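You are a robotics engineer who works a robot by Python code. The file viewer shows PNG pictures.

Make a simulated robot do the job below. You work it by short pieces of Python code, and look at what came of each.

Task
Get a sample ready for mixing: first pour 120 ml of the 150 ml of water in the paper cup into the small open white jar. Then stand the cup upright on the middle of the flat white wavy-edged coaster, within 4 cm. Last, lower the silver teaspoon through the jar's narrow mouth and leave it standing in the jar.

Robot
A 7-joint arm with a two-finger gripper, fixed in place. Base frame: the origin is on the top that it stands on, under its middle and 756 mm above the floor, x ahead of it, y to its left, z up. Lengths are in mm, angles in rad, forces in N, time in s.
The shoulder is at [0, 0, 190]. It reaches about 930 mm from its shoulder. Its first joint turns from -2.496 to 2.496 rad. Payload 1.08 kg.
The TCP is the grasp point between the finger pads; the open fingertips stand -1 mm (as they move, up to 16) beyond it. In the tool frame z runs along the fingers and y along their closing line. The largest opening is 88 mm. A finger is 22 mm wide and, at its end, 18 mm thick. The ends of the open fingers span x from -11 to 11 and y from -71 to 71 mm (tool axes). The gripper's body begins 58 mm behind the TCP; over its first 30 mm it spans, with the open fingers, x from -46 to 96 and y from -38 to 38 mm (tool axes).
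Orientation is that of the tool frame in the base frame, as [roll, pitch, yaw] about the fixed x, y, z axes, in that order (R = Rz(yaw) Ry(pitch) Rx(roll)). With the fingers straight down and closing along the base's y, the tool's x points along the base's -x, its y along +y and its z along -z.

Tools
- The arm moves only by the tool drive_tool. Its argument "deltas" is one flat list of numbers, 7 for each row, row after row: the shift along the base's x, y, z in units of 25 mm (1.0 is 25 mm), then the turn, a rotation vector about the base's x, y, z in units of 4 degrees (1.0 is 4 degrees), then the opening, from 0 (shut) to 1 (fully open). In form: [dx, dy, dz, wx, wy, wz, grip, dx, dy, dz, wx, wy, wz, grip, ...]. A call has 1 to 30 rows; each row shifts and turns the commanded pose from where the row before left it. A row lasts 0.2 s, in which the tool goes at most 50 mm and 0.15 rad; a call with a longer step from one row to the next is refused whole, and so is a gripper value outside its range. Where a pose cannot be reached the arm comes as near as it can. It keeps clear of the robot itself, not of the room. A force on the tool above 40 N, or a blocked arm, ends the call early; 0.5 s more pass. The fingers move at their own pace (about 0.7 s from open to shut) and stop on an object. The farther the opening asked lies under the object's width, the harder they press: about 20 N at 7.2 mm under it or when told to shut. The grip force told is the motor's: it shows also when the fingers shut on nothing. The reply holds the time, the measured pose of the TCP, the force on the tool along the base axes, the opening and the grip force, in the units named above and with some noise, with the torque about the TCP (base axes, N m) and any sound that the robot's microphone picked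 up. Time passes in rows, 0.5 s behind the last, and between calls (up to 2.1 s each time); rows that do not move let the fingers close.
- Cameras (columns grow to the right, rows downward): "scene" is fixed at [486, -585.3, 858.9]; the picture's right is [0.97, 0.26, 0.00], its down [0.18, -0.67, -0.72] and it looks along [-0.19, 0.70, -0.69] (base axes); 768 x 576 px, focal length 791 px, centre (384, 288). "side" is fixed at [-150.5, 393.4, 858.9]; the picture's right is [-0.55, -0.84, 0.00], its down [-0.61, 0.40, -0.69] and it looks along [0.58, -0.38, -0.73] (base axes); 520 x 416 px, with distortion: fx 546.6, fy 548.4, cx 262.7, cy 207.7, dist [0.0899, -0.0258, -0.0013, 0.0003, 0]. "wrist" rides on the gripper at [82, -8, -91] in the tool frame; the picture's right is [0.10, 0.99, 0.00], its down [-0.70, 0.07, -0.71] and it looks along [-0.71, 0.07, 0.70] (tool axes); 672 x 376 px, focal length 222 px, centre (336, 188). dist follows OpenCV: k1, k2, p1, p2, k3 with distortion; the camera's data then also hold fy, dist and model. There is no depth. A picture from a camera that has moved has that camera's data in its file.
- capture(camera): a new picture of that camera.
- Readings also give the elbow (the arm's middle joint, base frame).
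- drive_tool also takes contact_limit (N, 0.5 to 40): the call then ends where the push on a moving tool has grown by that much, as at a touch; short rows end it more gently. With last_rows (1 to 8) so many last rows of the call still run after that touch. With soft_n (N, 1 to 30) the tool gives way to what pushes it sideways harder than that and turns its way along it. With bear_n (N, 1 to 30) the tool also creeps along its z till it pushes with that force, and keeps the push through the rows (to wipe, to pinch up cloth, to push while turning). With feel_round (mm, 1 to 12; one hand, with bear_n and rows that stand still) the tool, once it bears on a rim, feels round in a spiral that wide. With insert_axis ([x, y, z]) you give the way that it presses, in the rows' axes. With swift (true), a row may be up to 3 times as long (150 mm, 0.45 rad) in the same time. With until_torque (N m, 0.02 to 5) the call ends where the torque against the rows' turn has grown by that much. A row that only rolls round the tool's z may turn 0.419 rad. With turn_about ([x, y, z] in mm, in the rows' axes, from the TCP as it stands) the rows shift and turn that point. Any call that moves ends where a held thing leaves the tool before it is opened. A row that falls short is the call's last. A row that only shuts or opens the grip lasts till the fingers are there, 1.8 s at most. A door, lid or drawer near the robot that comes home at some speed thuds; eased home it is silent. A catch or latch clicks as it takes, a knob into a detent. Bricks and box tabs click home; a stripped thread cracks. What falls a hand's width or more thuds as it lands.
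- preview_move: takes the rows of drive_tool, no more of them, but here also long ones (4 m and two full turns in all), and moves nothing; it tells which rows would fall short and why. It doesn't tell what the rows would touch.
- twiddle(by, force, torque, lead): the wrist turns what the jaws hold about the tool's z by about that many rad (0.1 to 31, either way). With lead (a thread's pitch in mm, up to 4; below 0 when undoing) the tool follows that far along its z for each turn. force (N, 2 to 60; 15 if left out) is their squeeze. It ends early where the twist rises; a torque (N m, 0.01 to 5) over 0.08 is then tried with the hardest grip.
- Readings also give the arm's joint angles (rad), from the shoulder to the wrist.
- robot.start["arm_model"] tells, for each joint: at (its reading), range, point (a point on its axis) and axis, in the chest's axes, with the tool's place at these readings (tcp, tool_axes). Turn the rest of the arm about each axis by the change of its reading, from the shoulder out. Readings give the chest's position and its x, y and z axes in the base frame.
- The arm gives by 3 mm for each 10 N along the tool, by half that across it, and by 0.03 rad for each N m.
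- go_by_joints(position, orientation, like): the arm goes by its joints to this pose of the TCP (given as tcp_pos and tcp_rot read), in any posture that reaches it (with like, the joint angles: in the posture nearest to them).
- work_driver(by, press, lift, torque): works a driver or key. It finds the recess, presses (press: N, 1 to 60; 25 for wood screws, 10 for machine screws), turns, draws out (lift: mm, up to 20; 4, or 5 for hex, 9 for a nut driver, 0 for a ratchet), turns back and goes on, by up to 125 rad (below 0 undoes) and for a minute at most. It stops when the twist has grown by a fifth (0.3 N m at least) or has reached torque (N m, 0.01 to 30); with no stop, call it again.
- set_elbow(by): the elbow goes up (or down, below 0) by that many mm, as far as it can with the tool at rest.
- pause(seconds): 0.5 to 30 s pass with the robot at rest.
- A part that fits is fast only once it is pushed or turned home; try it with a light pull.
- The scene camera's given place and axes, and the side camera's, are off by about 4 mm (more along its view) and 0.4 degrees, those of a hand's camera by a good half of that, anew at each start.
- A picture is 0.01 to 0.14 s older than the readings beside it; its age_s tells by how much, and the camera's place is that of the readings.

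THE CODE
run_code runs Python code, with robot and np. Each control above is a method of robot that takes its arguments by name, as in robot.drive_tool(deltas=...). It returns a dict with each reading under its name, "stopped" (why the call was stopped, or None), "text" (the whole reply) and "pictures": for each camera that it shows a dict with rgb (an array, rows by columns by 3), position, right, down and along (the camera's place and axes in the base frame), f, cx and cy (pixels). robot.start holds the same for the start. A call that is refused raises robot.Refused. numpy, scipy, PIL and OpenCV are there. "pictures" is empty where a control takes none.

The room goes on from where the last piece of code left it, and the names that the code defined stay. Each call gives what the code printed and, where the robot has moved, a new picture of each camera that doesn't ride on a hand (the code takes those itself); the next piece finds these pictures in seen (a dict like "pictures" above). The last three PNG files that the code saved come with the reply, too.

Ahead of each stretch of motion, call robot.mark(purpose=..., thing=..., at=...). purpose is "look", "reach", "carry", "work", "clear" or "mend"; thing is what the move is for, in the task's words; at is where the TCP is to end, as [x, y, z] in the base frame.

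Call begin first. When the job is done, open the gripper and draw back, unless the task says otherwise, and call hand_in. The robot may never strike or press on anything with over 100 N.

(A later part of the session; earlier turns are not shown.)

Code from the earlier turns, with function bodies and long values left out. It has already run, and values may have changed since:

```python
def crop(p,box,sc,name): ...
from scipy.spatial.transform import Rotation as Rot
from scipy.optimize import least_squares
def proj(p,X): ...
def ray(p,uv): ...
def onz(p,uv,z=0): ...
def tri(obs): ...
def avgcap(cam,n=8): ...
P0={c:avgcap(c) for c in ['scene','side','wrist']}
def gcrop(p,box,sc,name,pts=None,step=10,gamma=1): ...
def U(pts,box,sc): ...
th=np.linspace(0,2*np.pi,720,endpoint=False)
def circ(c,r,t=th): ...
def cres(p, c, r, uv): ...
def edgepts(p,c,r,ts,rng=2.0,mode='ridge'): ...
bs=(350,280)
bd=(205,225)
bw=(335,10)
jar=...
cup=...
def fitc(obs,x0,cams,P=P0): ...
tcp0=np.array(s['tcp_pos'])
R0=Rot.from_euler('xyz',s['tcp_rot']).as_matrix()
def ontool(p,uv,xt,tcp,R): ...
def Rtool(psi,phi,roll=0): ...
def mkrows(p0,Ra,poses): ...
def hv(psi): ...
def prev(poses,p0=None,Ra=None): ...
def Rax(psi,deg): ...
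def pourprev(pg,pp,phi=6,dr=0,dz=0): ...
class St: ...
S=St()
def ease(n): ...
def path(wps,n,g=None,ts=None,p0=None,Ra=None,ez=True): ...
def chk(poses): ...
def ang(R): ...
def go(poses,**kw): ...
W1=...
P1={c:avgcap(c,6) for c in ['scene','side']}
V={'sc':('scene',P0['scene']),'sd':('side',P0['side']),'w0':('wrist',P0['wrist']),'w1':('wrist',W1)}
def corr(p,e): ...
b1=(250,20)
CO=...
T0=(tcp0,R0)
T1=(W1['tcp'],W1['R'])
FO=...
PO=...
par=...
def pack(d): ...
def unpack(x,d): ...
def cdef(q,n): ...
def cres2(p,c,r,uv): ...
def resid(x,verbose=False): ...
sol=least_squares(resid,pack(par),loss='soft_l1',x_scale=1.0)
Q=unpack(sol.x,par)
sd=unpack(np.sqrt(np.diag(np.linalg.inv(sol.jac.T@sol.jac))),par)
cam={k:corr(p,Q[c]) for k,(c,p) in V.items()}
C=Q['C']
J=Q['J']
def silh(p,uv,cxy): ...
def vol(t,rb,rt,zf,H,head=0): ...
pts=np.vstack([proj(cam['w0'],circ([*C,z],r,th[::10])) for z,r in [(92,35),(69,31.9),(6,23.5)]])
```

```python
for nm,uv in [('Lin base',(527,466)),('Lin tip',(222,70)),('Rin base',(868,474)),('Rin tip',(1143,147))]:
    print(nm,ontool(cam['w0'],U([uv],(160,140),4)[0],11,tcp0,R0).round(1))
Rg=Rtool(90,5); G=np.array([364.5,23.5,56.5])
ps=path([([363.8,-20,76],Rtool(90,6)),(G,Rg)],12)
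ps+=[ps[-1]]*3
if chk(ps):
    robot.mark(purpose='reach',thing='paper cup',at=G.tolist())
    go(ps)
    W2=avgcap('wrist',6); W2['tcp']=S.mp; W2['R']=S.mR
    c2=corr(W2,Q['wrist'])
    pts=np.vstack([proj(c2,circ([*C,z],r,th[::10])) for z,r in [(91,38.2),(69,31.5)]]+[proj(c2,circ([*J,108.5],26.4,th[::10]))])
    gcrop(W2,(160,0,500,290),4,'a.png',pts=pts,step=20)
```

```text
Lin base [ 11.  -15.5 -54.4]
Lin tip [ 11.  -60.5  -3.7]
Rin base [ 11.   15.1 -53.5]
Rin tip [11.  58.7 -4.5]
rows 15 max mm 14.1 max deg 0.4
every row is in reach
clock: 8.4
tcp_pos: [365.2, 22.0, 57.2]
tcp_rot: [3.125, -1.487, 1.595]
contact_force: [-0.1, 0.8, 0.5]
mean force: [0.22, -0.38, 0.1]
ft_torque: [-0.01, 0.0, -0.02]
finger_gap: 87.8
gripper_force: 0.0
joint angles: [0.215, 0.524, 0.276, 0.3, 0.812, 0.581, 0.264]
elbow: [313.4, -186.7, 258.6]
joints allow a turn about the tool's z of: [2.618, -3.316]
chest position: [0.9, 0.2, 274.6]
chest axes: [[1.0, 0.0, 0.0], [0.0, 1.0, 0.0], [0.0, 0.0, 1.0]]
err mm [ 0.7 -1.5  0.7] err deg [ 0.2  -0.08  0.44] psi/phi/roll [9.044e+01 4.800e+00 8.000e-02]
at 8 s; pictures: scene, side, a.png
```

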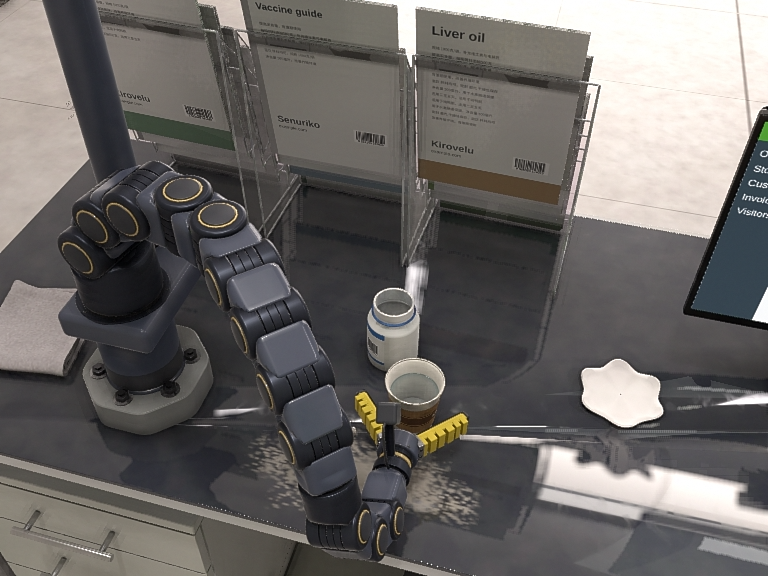

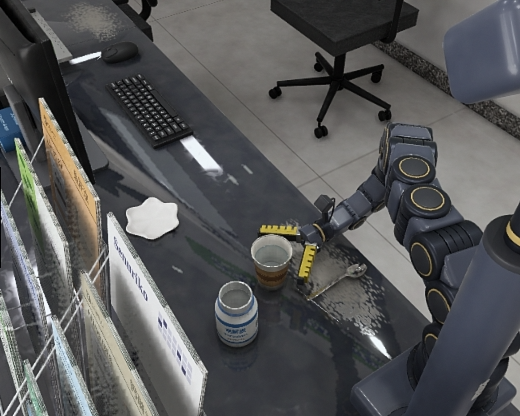

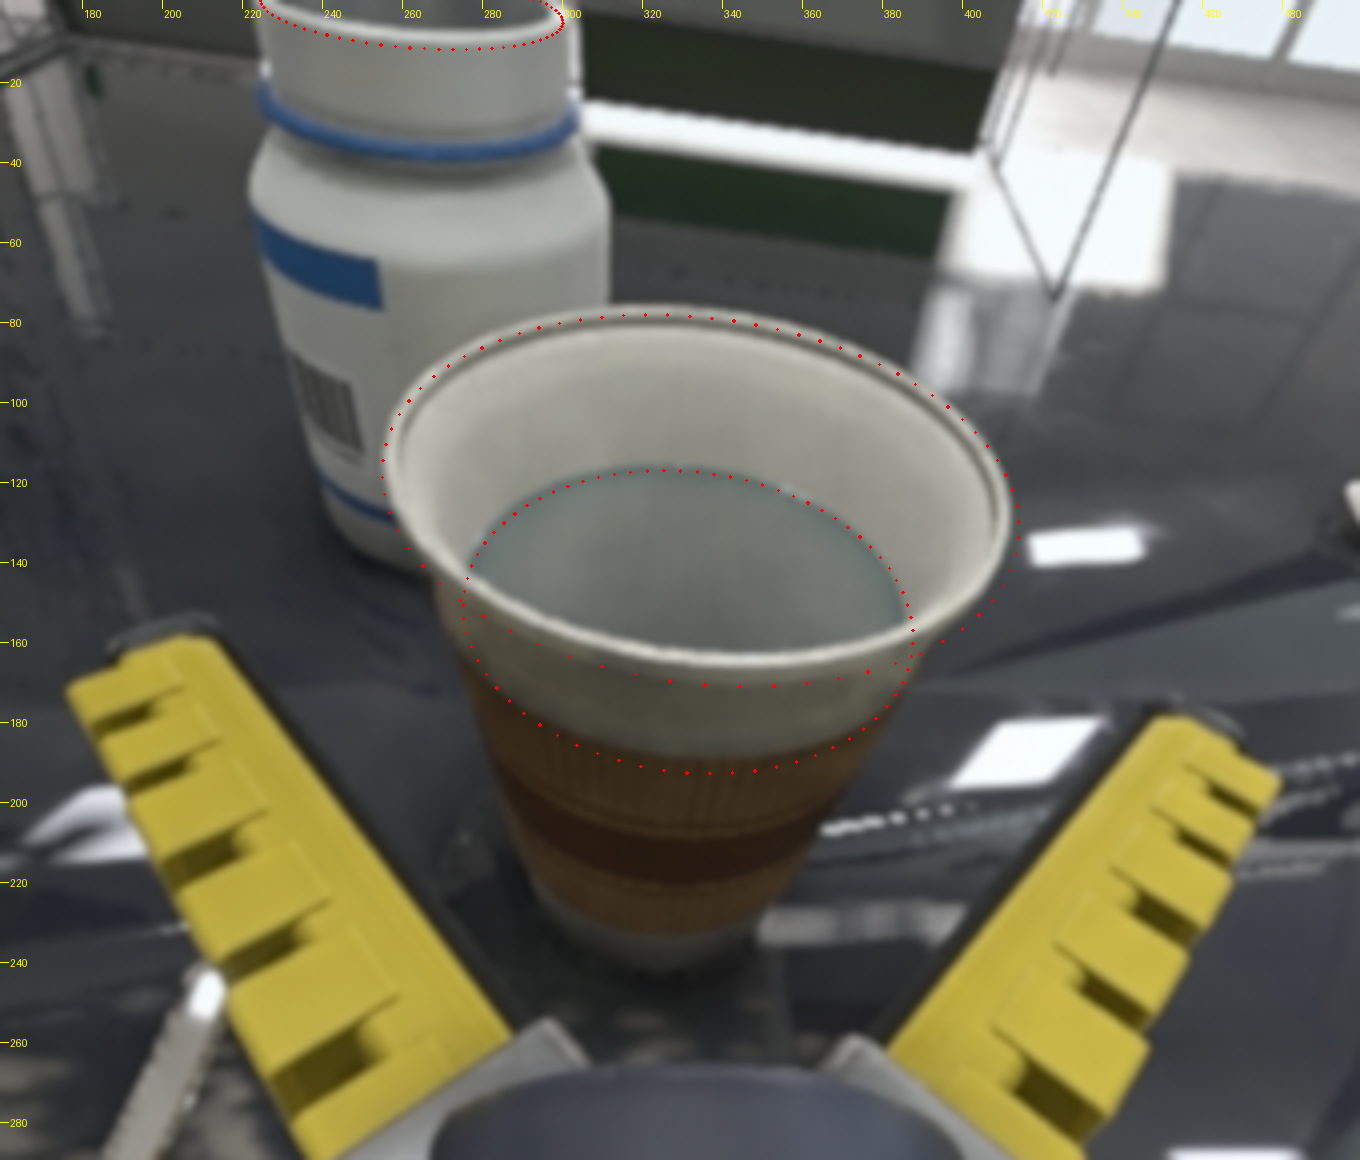

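```python
b2=(160,0)
V['w2']=('wrist',W2)
CO['cup']['w2']=U([(386,465),(660,306),(1012,515),(750,668),(480,345),(880,355),(520,612),(930,628),(600,648)],b2,4)
CO['water']['w2']=U([(660,465),(560,486),(800,495),(478,552),(895,595)],b2,4)
CO['sleeve']['w2']=U([(720,759),(600,738),(810,745),(510,685),(880,700)],b2,4)
CO['sleeveb']['w2']=U([(665,936),(590,920),(740,915)],b2,4)
CO['cupb']['w2']=U([(660,972),(590,952),(725,950)],b2,4)
CO['jar']['w2']=U([(460,37),(360,27),(530,31),(290,6)],b2,4)
CO['ring']['w2']=U([(455,153),(350,141),(540,141),(285,115)],b2,4)
PO['spe'].append(('w2',tuple(U([(213,970)],b2,4)[0])))
sol=least_squares(resid,sol.x,loss='soft_l1',x_scale=1.0)
Q=unpack(sol.x,par); sd=unpack(np.sqrt(np.diag(np.linalg.inv(sol.jac.T@sol.jac))),par)
for k in Q: print(k,Q[k].round(2),sd[k].round(2))
_=resid(sol.x,True)
cam={k:corr(p,Q[c]) for k,(c,p) in V.items()};C=Q['C'];J=Q['J']
print('cup in tool',W2['R'].T@(np.array([*C,62])-W2['tcp']))
for nm,uv in [('Lin base',(527,466)),('Lin tip',(222,70)),('Rin base',(868,474)),('Rin tip',(1143,147))]:
    print(nm,ontool(cam['w0'],U([uv],(160,140),4)[0],11,tcp0,R0).round(1))
```

```text
scene [-1.47 -2.01 -8.49 -0.1   0.37 -0.14] [1.9  1.76 3.54 0.11 0.13 0.17]
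side [-0.37 -2.41  2.8  -0.1   0.22  0.22] [2.31 2.57 2.67 0.15 0.14 0.17]
wrist [ 2.01  0.62 -1.24  0.32 -0.39 -0.06] [0.63 0.54 0.91 0.08 0.11 0.13]
J [306.86 145.73] [0.59 0.78]
C [363.8   35.71] [0.44 0.67]
jar [109.39  26.39] [0.66 0.18]
cup [90.5  38.04] [0.68 0.2 ]
ring [93.69 29.23] [0.7  0.31]
water [68.97 30.2 ] [0.75 0.32]
sleeve [69.28 31.98] [1.21 0.72]
sleeveb [18.25 27.46] [2.75 1.75]
cupb [24.03] [0.64]
jarb [34.37] [0.76]
F [ 11.03  72.78 -17.23] [0.38 0.48 0.9 ]
coa [630.17 158.1    4.61] [1.42 1.66 2.2 ]
spe [289.41   5.49   4.38] [0.8  1.14 1.6 ]
jar sc [-0.2 -0.2 -0.1  0.1  0.   0.4  0.  -0.2]
jar sd [-0.3 -0.4  0.   0.3  0.2  0.   0.2  0.3]
jar w0 [ 0.2  0.1  0.   0.   0.1 -0.4]
jar w1 [ 0.2 -0.1  0.5  1.   0.3 -1.1]
jar w2 [-0.1 -0.6 -0.1 -1.4]
cup sc [ 0.3  0.1 -0.2  0.2  0.2  0.4 -0.2 -0.6]
cup sd [-0.4  0.3 -0.4 -0.1 -0.1  0.1 -0.1 -0.3]
cup w0 [1.  0.4 0.2 0.8 1.1 0.7]
cup w1 [-0.4  0.9  0.2  0.9 -0.3  0.3  1.1  1.1]
cup w2 [-1.   0.5 -0.9  0.3 -1.2  0.7 -1.3 -0.2  0.3]
ring sc [-0.1  0.3 -0.1 -0.3  0.1]
ring sd [ 0.1 -0.   0.1 -0.1 -0.2]
ring w0 [ 0.1  0.  -0.2 -0.3]
ring w1 [0.5 0.9 0.2 0.7 0.8]
ring w2 [ 0.1 -0.3 -0.4 -0.9]
water sc [ 0.  -0.3 -0.2 -0.  -0.1]
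water sd [-0.   0.   0.1 -0.1  0.1]
water w0 [0.5 0.1 0.  0.2]
water w1 [ 0.2 -0.1  0.3 -0.   0. ]
water w2 [ 0.1 -0.4  0.   0.6 -1. ]
sleeve sc [-0.1  0.2  0.1  1.1  0.7]
sleeve sd [ 0.1 -0.  -0.1]
sleeve w1 [-0.4  0.3  0.4  1.   1.9]
sleeve w2 [-0.  -0.7  0.3 -1.2 -0.6]
sleeveb sc [0.1 0.2 0.1]
sleeveb sd [ 0.4 -0.3 -0.1]
sleeveb w1 [-0.4 -0.2 -0.2]
sleeveb w2 [ 0.2  0.8 -1.5]
cupb sc [-0.2  0.6 -0.2  0.7]
cupb sd [-0.4 -0.5 -0.1]
cupb w1 [-1.5 -0.6 -0.9]
cupb w2 [ 1.2  1.2 -0.5]
jarb sc [-0.7 -0.3]
jarb sd [ 0.1  0.2 -0.3]
jarb w0 [-0.  -0.2  1. ]
jarb w1 [-0.9  0.2  0.7]
F w0 (1, -1) [ 1.1 -4. ]
F w0 (1, 1) [ 2.2 -4. ]
F sc (1, -1) [-0.3  0.7]
F sc (1, 1) [0.1 1. ]
F sc (-1, 1) [-0.8  0.5]
F sd (1, 1) [ 0.6 -0.1]
F sd (1, -1) [ 0.6 -0.2]
F sd (-1, -1) [ 0.7 -0.2]
F sc (1, -1) [0.4 0.3]
F sc (-1, -1) [-1.9 -3.1]
F sd (-1, 1) [0.2 0.8]
F sd (1, 1) [-0.6 -0.4]
coa sc [-0.  -0.1]
coa sd [0.1 0.3]
coa w0 [-0.2  0.5]
spe sc [-0.5  0.7]
spe sd [ 0.2 -0.1]
spe w0 [-0.3  1.1]
spe w1 [-1.1  1.1]
spe w2 [ 0.3 -2.1]
cup in tool [ 5.93306543 -1.28793127 13.2692246 ]
Lin base [ 11.  -15.4 -57.3]
Lin tip [ 11.  -59.6  -7.5]
Rin base [ 11.   14.4 -56.3]
Rin tip [11.  56.9 -8.1]
at 8 s; pictures: none, as the robot has not moved
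```

```python
robot.mark(purpose='reach',thing='paper cup',at=G.tolist())
go([(S.p,S.R,64/88)])
W3=avgcap('wrist',4); W3['tcp']=S.mp; W3['R']=S.mR
gcrop(W3,(160,0,500,290),4,'a.png',step=20,gamma=.7)
```

```text
clock: 9.2
tcp_pos: [365.2, 21.9, 57.2]
tcp_rot: [3.125, -1.487, 1.595]
contact_force: [-0.2, -0.4, 0.2]
mean force: [0.07, -0.3, 0.55]
ft_torque: [0.0, 0.01, 0.01]
finger_gap: 65.0
gripper_force: 2.7
joint angles: [0.215, 0.524, 0.276, 0.3, 0.813, 0.581, 0.264]
elbow: [313.4, -186.7, 258.6]
joints allow a turn about the tool's z of: [2.618, -3.316]
chest position: [0.9, 0.2, 274.6]
chest axes: [[1.0, 0.0, 0.0], [0.0, 1.0, 0.0], [0.0, 0.0, 1.0]]
err mm [ 0.7 -1.6  0.7] err deg [ 0.2  -0.08  0.44] psi/phi/roll [9.044e+01 4.800e+00 8.000e-02]
at 9 s; pictures: scene, side, a.png
```

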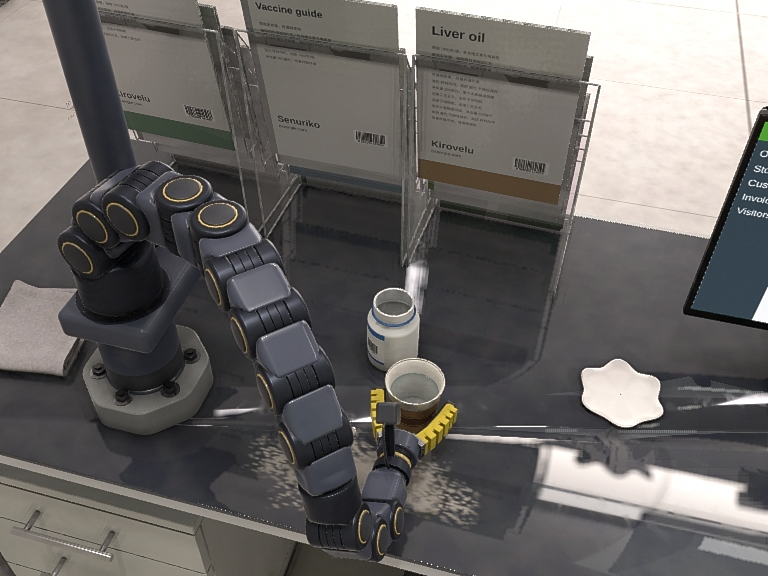

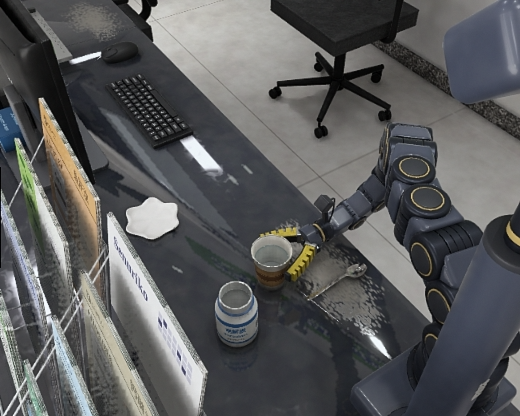

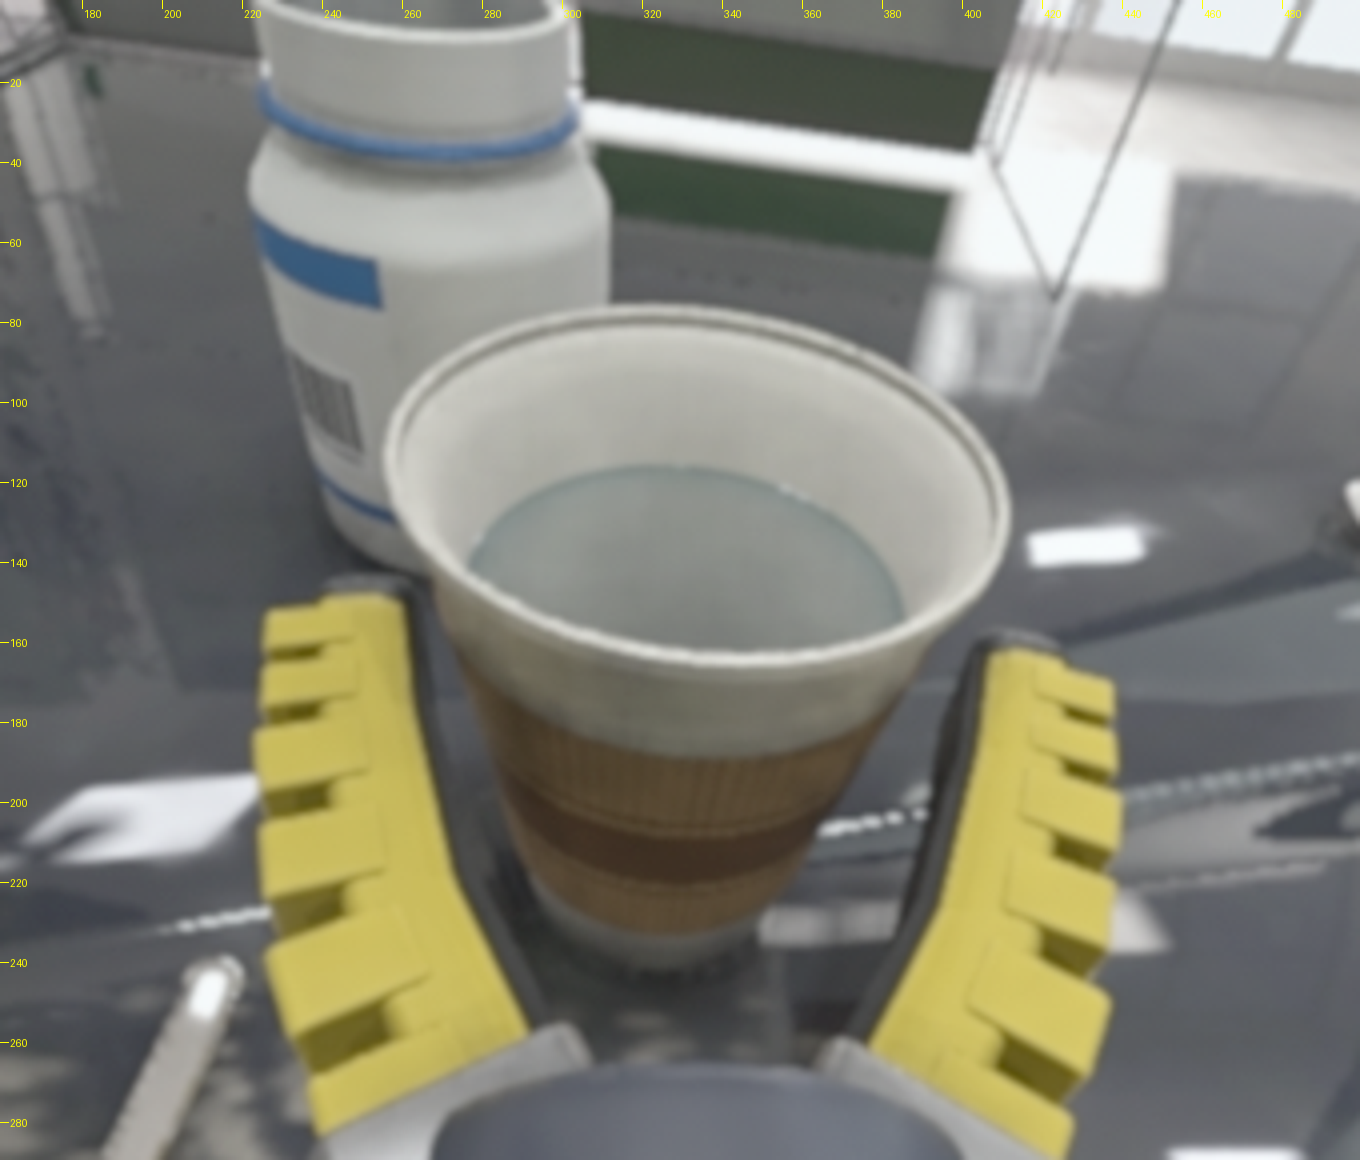

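```python
c3=corr(W3,Q['wrist'])
e2=Q['wrist'].copy()
for nm,uv in [('L0',(545,1028)),('L1',(472,878)),('L2',(428,712)),('L3',(412,590)),('Ltip',(380,576)),('R0',(858,1035)),('R1',(928,900)),('R2',(965,760)),('R3',(980,645)),('Rtip',(1010,632))]:
    print(nm,ontool(c3,U([uv],b2,4)[0],11,W3['tcp'],W3['R']).round(1))
P3={c:avgcap(c,4) for c in ['scene','side']}
gcrop(P3['scene'],(355,350,475,470),9,'b.png',gamma=.8)
gcrop(P3['side'],(240,205,340,300),11,'c.png',gamma=.8)
```

```text
L0 [ 11.  -13.4 -54.4]
L1 [ 11.  -22.6 -38.7]
L2 [ 11.  -32.  -15.1]
L3 [ 11.  -39.4   8.8]
Ltip [ 11.  -44.3  11.4]
R0 [ 11.   14.8 -53.6]
R1 [ 11.   24.1 -38. ]
R2 [ 11.   32.6 -16.8]
R3 [11.  39.8  6.7]
Rtip [11.  45.  10.4]
at 9 s; pictures: b.png, c.png
```

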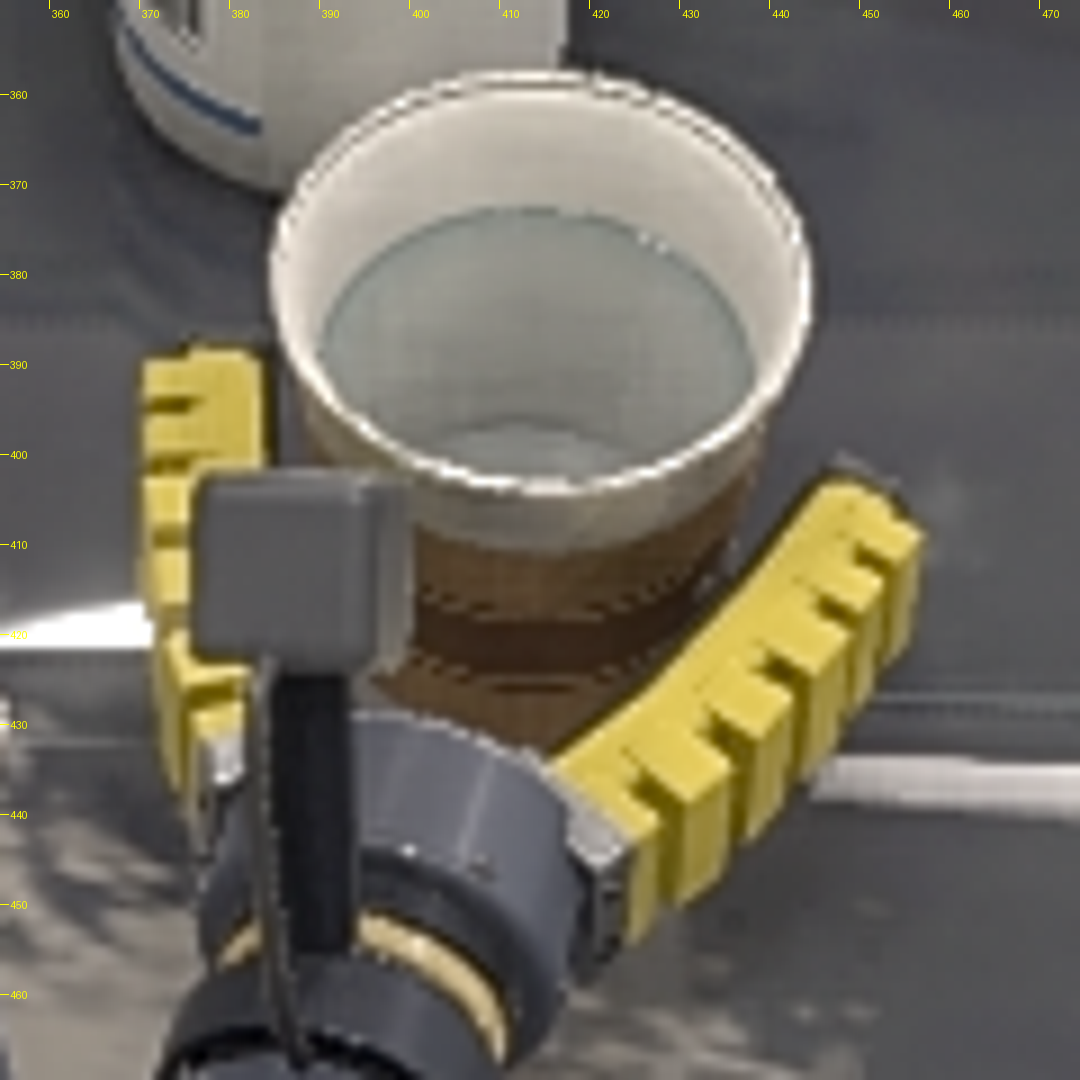

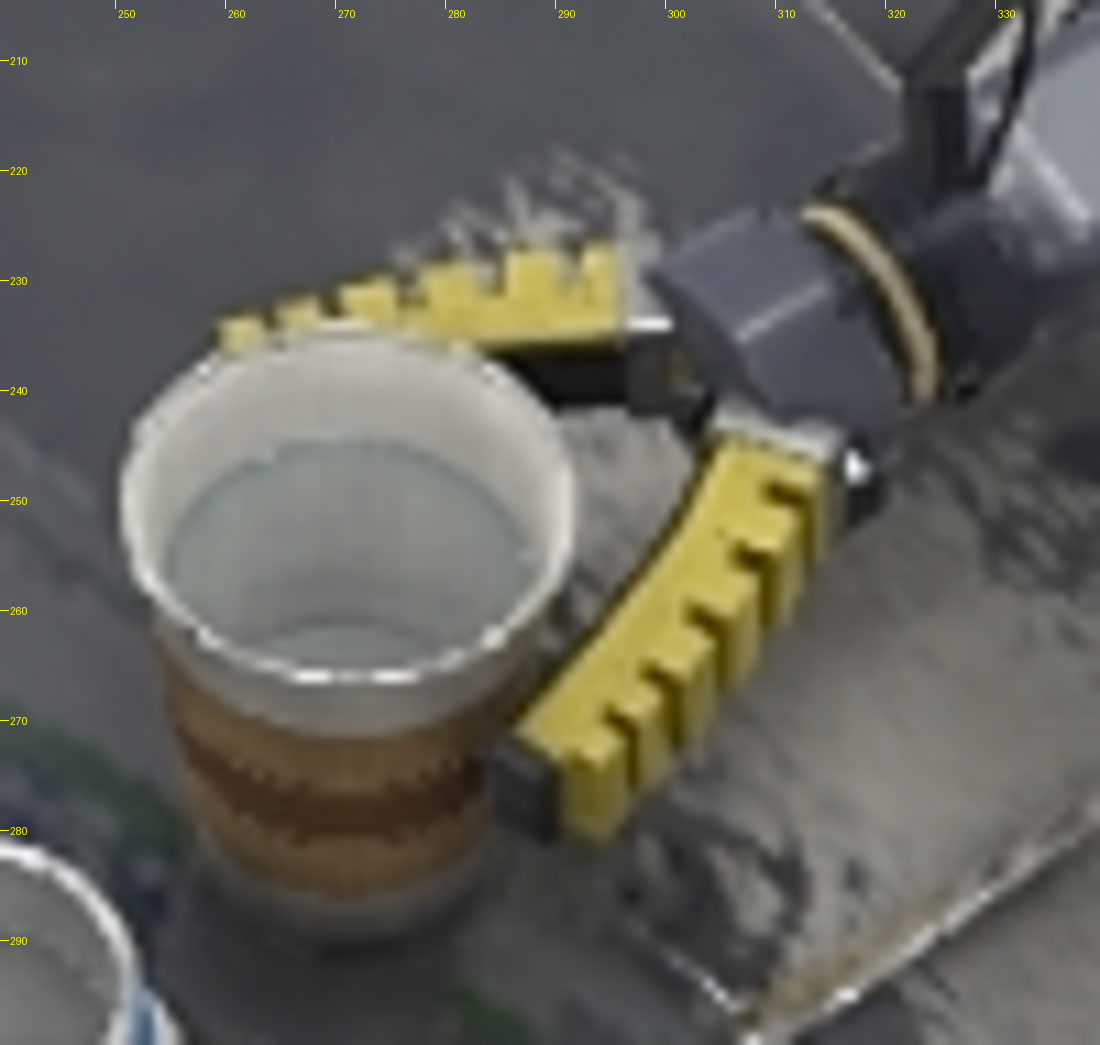

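```python
G2=S.p+[-1.6,14,-0.8]
ps=path([(G2,S.R)],4)
ps+=[(G2,S.R,64/88),(G2,S.R,57.5/88)]+[(G2,S.R,57.5/88)]*3
robot.mark(purpose='reach',thing='paper cup',at=G2.tolist())
go(ps)
W4=avgcap('wrist',4); W4['tcp']=S.mp; W4['R']=S.mR
c4=corr(W4,Q['wrist'])
pts=np.vstack([proj(c4,circ([*C,z],r,th[::10])) for z,r in [(90.5,38),(69,30.5)]])
gcrop(W4,(160,0,500,290),4,'a.png',step=20,gamma=.7,pts=pts)
P4={c:avgcap(c,4) for c in ['scene','side']}
gcrop(P4['scene'],(355,350,475,470),9,'b.png',gamma=.8)
```

```text
clock: 11.4
tcp_pos: [363.4, 35.5, 55.7]
tcp_rot: [3.099, -1.486, 1.615]
contact_force: [-0.4, 0.2, -0.1]
mean force: [0.19, -0.04, 0.31]
ft_torque: [0.01, 0.0, 0.01]
finger_gap: 60.5
gripper_force: 7.4
joint angles: [0.197, 0.52, 0.272, 0.314, 0.831, 0.567, 0.237]
elbow: [319.5, -179.0, 258.2]
joints allow a turn about the tool's z of: [2.618, -3.316]
chest position: [0.9, 0.2, 274.6]
chest axes: [[1.0, 0.0, 0.0], [0.0, 1.0, 0.0], [0.0, 0.0, 1.0]]
err mm [ 0.5 -2.   0. ] err deg [ 0.15 -0.21  0.1 ] psi/phi/roll [90.1   4.85  0.21]
at 11 s; pictures: scene, side, a.png, b.png
```

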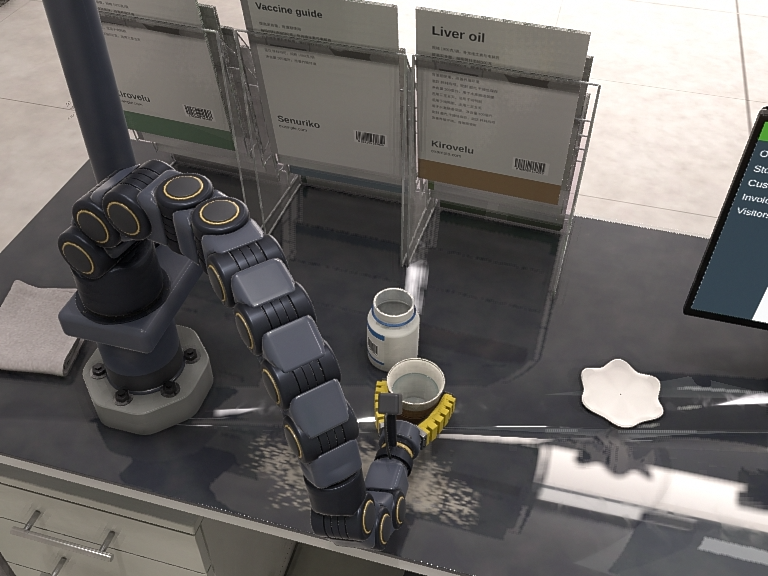

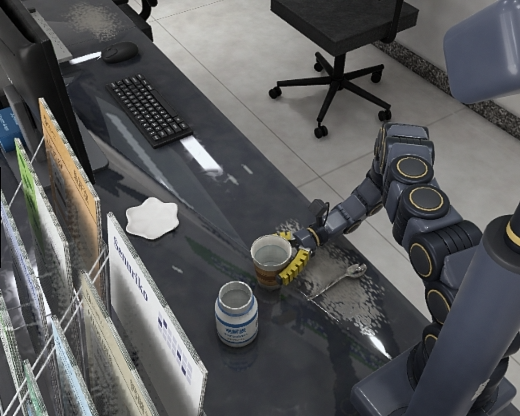

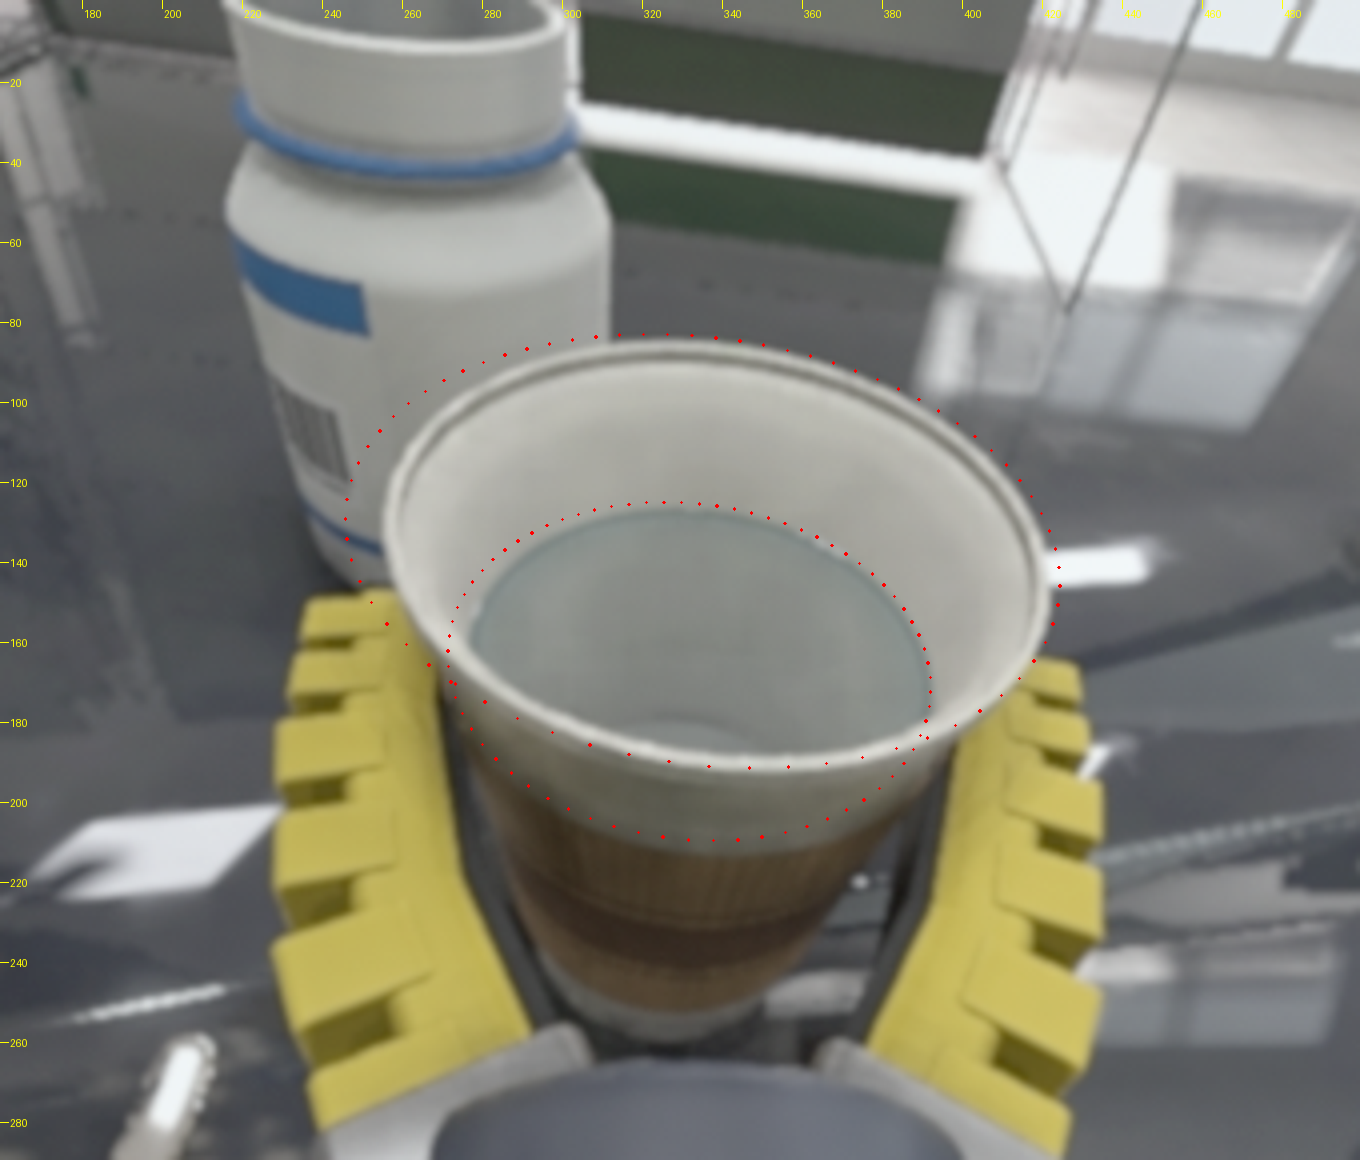

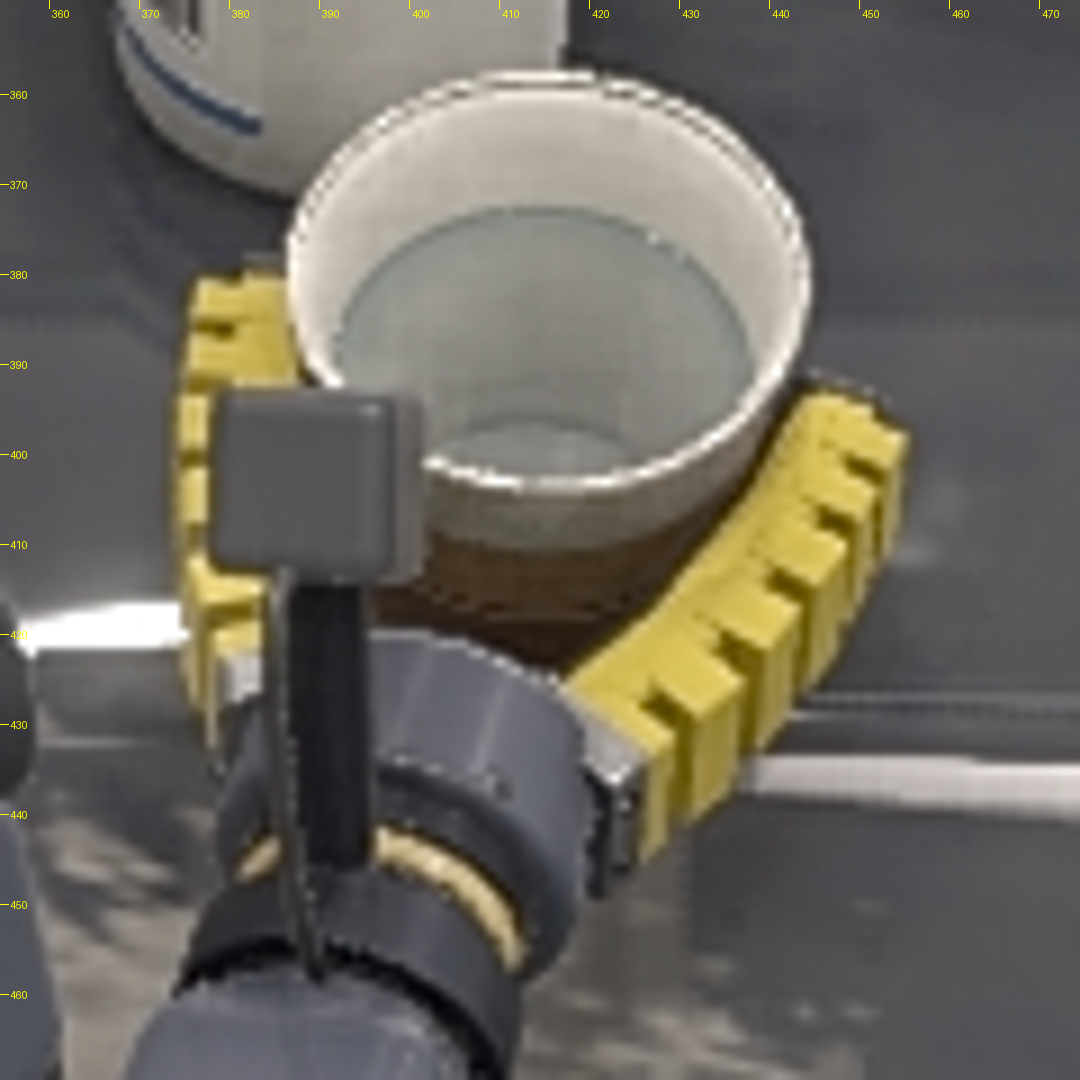

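```python
T=np.array([335,50,104.])
ps=path([(S.p+[-3,1,22],S.R),(T,S.R)],11)
if chk(ps):
    robot.mark(purpose='carry',thing='paper cup',at=T.tolist())
    go(ps)
    for i in range(2):
        r=robot.pause(seconds=3); print(r['text'])
    S.mp=np.array(r['tcp_pos']); S.mR=Rot.from_euler('xyz',r['tcp_rot']).as_matrix()
    W5=avgcap('wrist',4); W5['tcp']=S.mp; W5['R']=S.mR
    gcrop(W5,(160,0,500,290),4,'a.png',step=20,gamma=.7)
```

```text
rows 11 max mm 7.9 max deg 0.0
every row is in reach
clock: 13.9
tcp_pos: [335.5, 49.9, 104.0]
tcp_rot: [3.109, -1.485, 1.606]
contact_force: [0.8, -0.2, -2.0]
ft_torque: [0.0, 0.0, 0.02]
finger_gap: 60.5
gripper_force: 7.2
joint angles: [0.262, 0.449, 0.29, 0.398, 0.716, 0.511, 0.204]
elbow: [293.5, -192.1, 307.2]
joints allow a turn about the tool's z of: [2.793, -3.316]
chest position: [0.9, 0.2, 274.6]
chest axes: [[1.0, 0.0, 0.0], [0.0, 1.0, 0.0], [0.0, 0.0, 1.0]]
err mm [ 0.5 -0.1  0. ] err deg [ 0.09 -0.16  0.16] psi/phi/roll [90.16  4.91  0.16]
clock: 16.9
tcp_pos: [335.7, 49.7, 103.8]
tcp_rot: [3.106, -1.484, 1.61]
contact_force: [0.3, -0.1, -0.9]
mean force: [-0.03, 0.0, -1.57]
ft_torque: [-0.02, 0.01, 0.02]
finger_gap: 60.5
gripper_force: 6.4
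joint angles: [0.262, 0.449, 0.29, 0.396, 0.716, 0.511, 0.206]
elbow: [293.5, -192.1, 307.2]
chest position: [0.9, 0.2, 274.6]
chest axes: [[1.0, 0.0, 0.0], [0.0, 1.0, 0.0], [0.0, 0.0, 1.0]]
clock: 19.9
tcp_pos: [335.7, 49.7, 103.8]
tcp_rot: [3.107, -1.486, 1.608]
contact_force: [-0.6, 1.8, -1.4]
mean force: [0.05, 0.14, -1.79]
ft_torque: [-0.01, 0.0, 0.02]
finger_gap: 60.5
gripper_force: 7.0
joint angles: [0.262, 0.449, 0.29, 0.396, 0.716, 0.511, 0.206]
elbow: [293.5, -192.1, 307.2]
chest position: [0.9, 0.2, 274.6]
chest axes: [[1.0, 0.0, 0.0], [0.0, 1.0, 0.0], [0.0, 0.0, 1.0]]
at 20 s; pictures: scene, side, a.png
```

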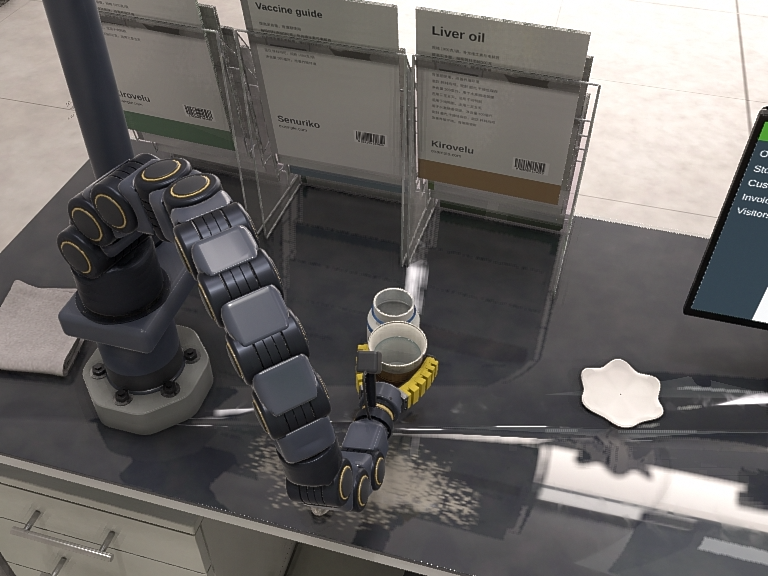

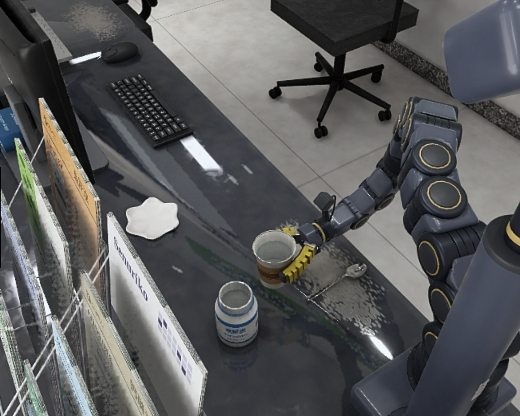

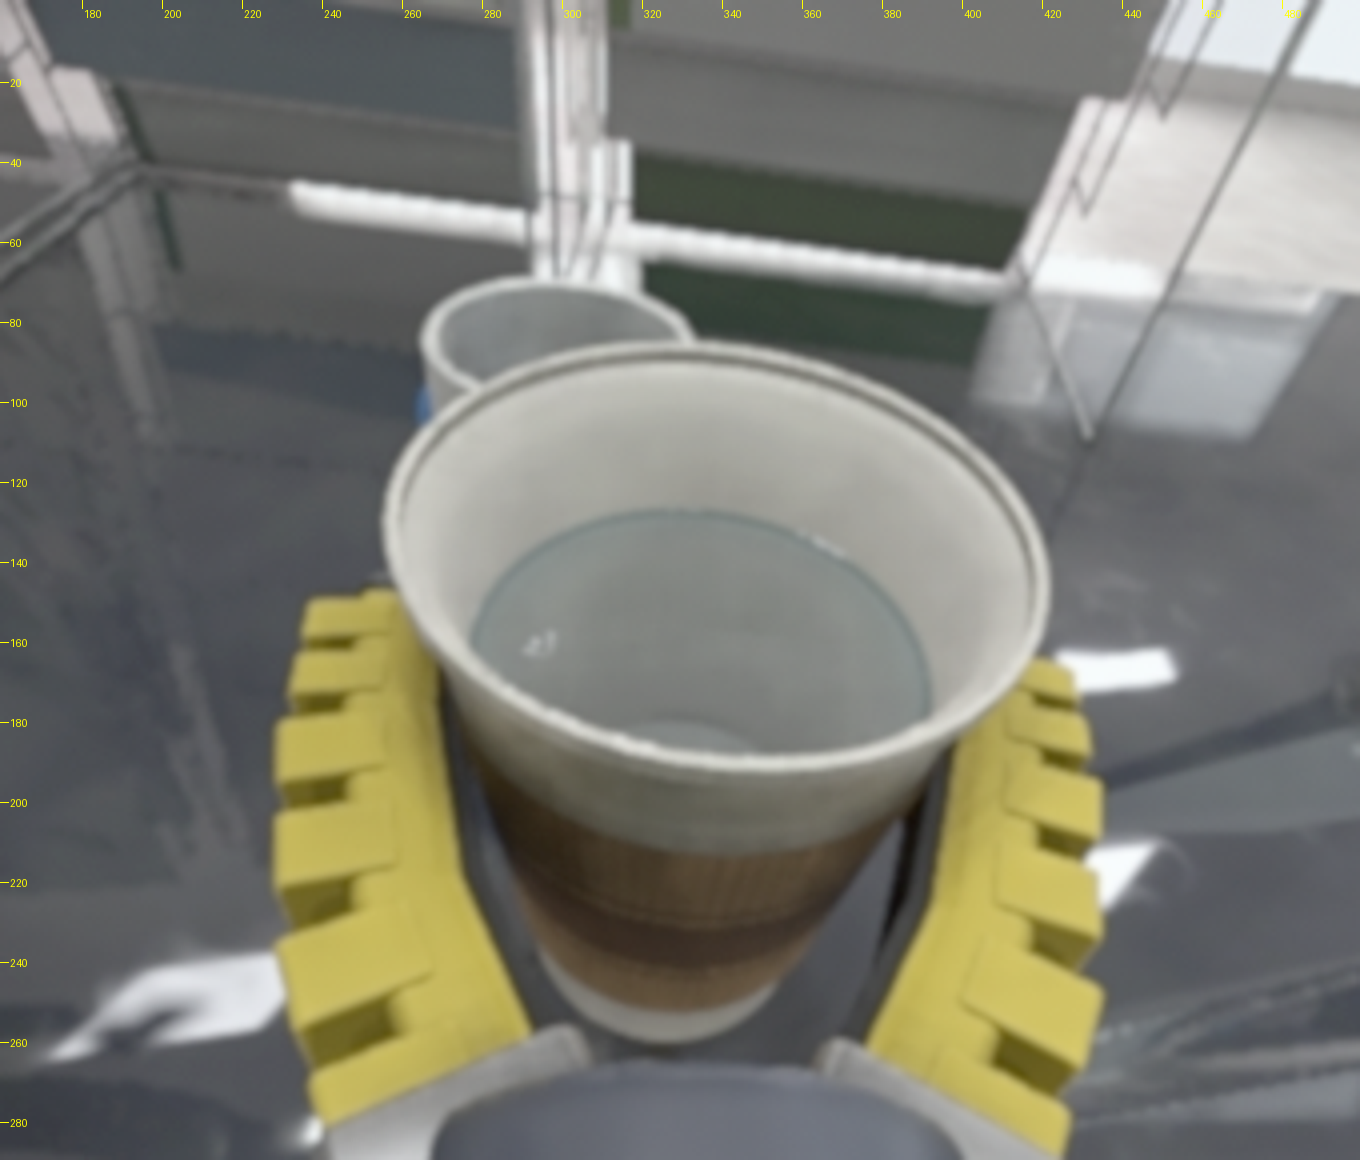

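```python
Cg=np.array([C[0]+0.9,C[1],0])   # cup base at the grasp
R4,t4=W4['R'],W4['tcp']
def totool(X): return (np.atleast_2d(X)-t4)@R4
lip_t=totool(Cg+[0,37.5,91])[0]; base_t=totool(Cg)[0]; Rc_t=R4.T   # cup axes in tool
print('lip in tool',lip_t,'base',base_t)
def lipyz(t): return np.interp(t,[28,36,45,55,70],[130.5,132.5,135,136.5,137.5]),np.interp(t,[28,36,45,55,70],[133,130,126.5,123.5,121])
def pourpose(t,dx=0,dy=0,dz=0):
    R=Rtool(90,5+t); y,z=lipyz(t); return np.array([J[0]+dx,y+dy,z+dz])-R@lip_t,R
zz=np.linspace(0,91,46); tt=np.linspace(0,2*np.pi,48)
cupsurf=totool(np.vstack([circ([Cg[0],Cg[1],z],25.7+z*0.115+(2 if z>88 else 0),tt) for z in zz]))
jarsurf=np.vstack([circ([*J,z],r,th[::6]) for z,r in [(110,28),(102,28),(94,30.5),(88,31),(82,35),(70,35),(50,35)]])
from scipy.spatial import cKDTree
kd=cKDTree(jarsurf)
def clear(p,R): return kd.query(cupsurf@R.T+p)[0].min()
for t in [28,32,36,40,45,50,55,62,70,73]: print(t,pourpose(t)[0].round(1),round(clear(*pourpose(t)),1))
pe,Re=pourpose(28)
ps=path([(np.array([314,66,113.]),Rtool(90,5+11)),(pe,Re)],14)
print([round(clear(p,R)) for p,R,g in ps])
rest=[(*pourpose(t),S.g) for t in range(32,76,4)]
if chk(ps+rest):
    robot.mark(purpose='carry',thing='paper cup',at=pe.tolist())
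    go(ps)
    W6=avgcap('wrist',4); W6['tcp']=S.mp; W6['R']=S.mR
    c6=corr(W6,Q['wrist'])
    L=S.mp+S.mR@lip_t; print('lip',L)
    pts=np.vstack([proj(c6,circ([*J,109.4],26.4,th[::10])),proj(c6,L)])
    gcrop(W6,(160,0,500,290),4,'a.png',step=20,gamma=.7,pts=pts)
    P6={c:avgcap(c,4) for c in ['scene','side']}
    cs=corr(P6['side'],Q['side']); gcrop(P6['side'],(200,215,320,350),8,'b.png',gamma=.8,pts=np.vstack([proj(cs,L),proj(cs,[L[0],L[1],109.4])]))
    cs=corr(P6['scene'],Q['scene']); gcrop(P6['scene'],(335,250,465,390),8,'c.png',gamma=.8,pts=np.vstack([proj(cs,L),proj(cs,[L[0],L[1],109.4])]))
```

```text
lip in tool [38.35892187  1.4940296  34.58467992] base [-55.48706057   1.09971304   4.91944616]
28 [305.4  80.6 119.7] 4.0
32 [305.4  80.8 121.7] 4.2
36 [305.4  81.2 123.7] 4.1
40 [305.4  82.  125.8] 3.9
45 [305.4  83.4 128.3] 3.7
50 [305.4  84.5 131.3] 4.1
55 [305.4  86.  134.3] 4.4
62 [305.4  88.1 139.2] 5.9
70 [305.4  91.5 144.5] 7.6
73 [305.4  92.8 146.9] 8.7
[34, 32, 29, 26, 22, 19, 15, 12, 10, 8, 6, 5, 4, 4]
rows 25 max mm 6.3 max deg 4.0
every row is in reach
clock: 22.9
tcp_pos: [306.5, 78.7, 120.1]
tcp_rot: [-3.137, -0.997, 1.569]
contact_force: [0.3, 0.5, -1.5]
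ft_torque: [0.0, 0.01, 0.01]
finger_gap: 60.5
gripper_force: 7.1
joint angles: [0.279, 0.298, 0.248, 0.543, 0.705, 0.264, 0.29]
elbow: [275.7, -152.9, 408.4]
joints allow a turn about the tool's z of: [2.967, -3.84]
chest position: [0.9, 0.2, 274.6]
chest axes: [[1.0, 0.0, 0.0], [0.0, 1.0, 0.0], [0.0, 0.0, 1.0]]
err mm [ 1.1 -1.9  0.4] err deg [0.12 0.14 0.12] psi/phi/roll [90.12 32.88 -0.14]
lip [307.92476571 128.57094697 133.53866764]
at 23 s; pictures: scene, side, a.png, b.png, c.png
```

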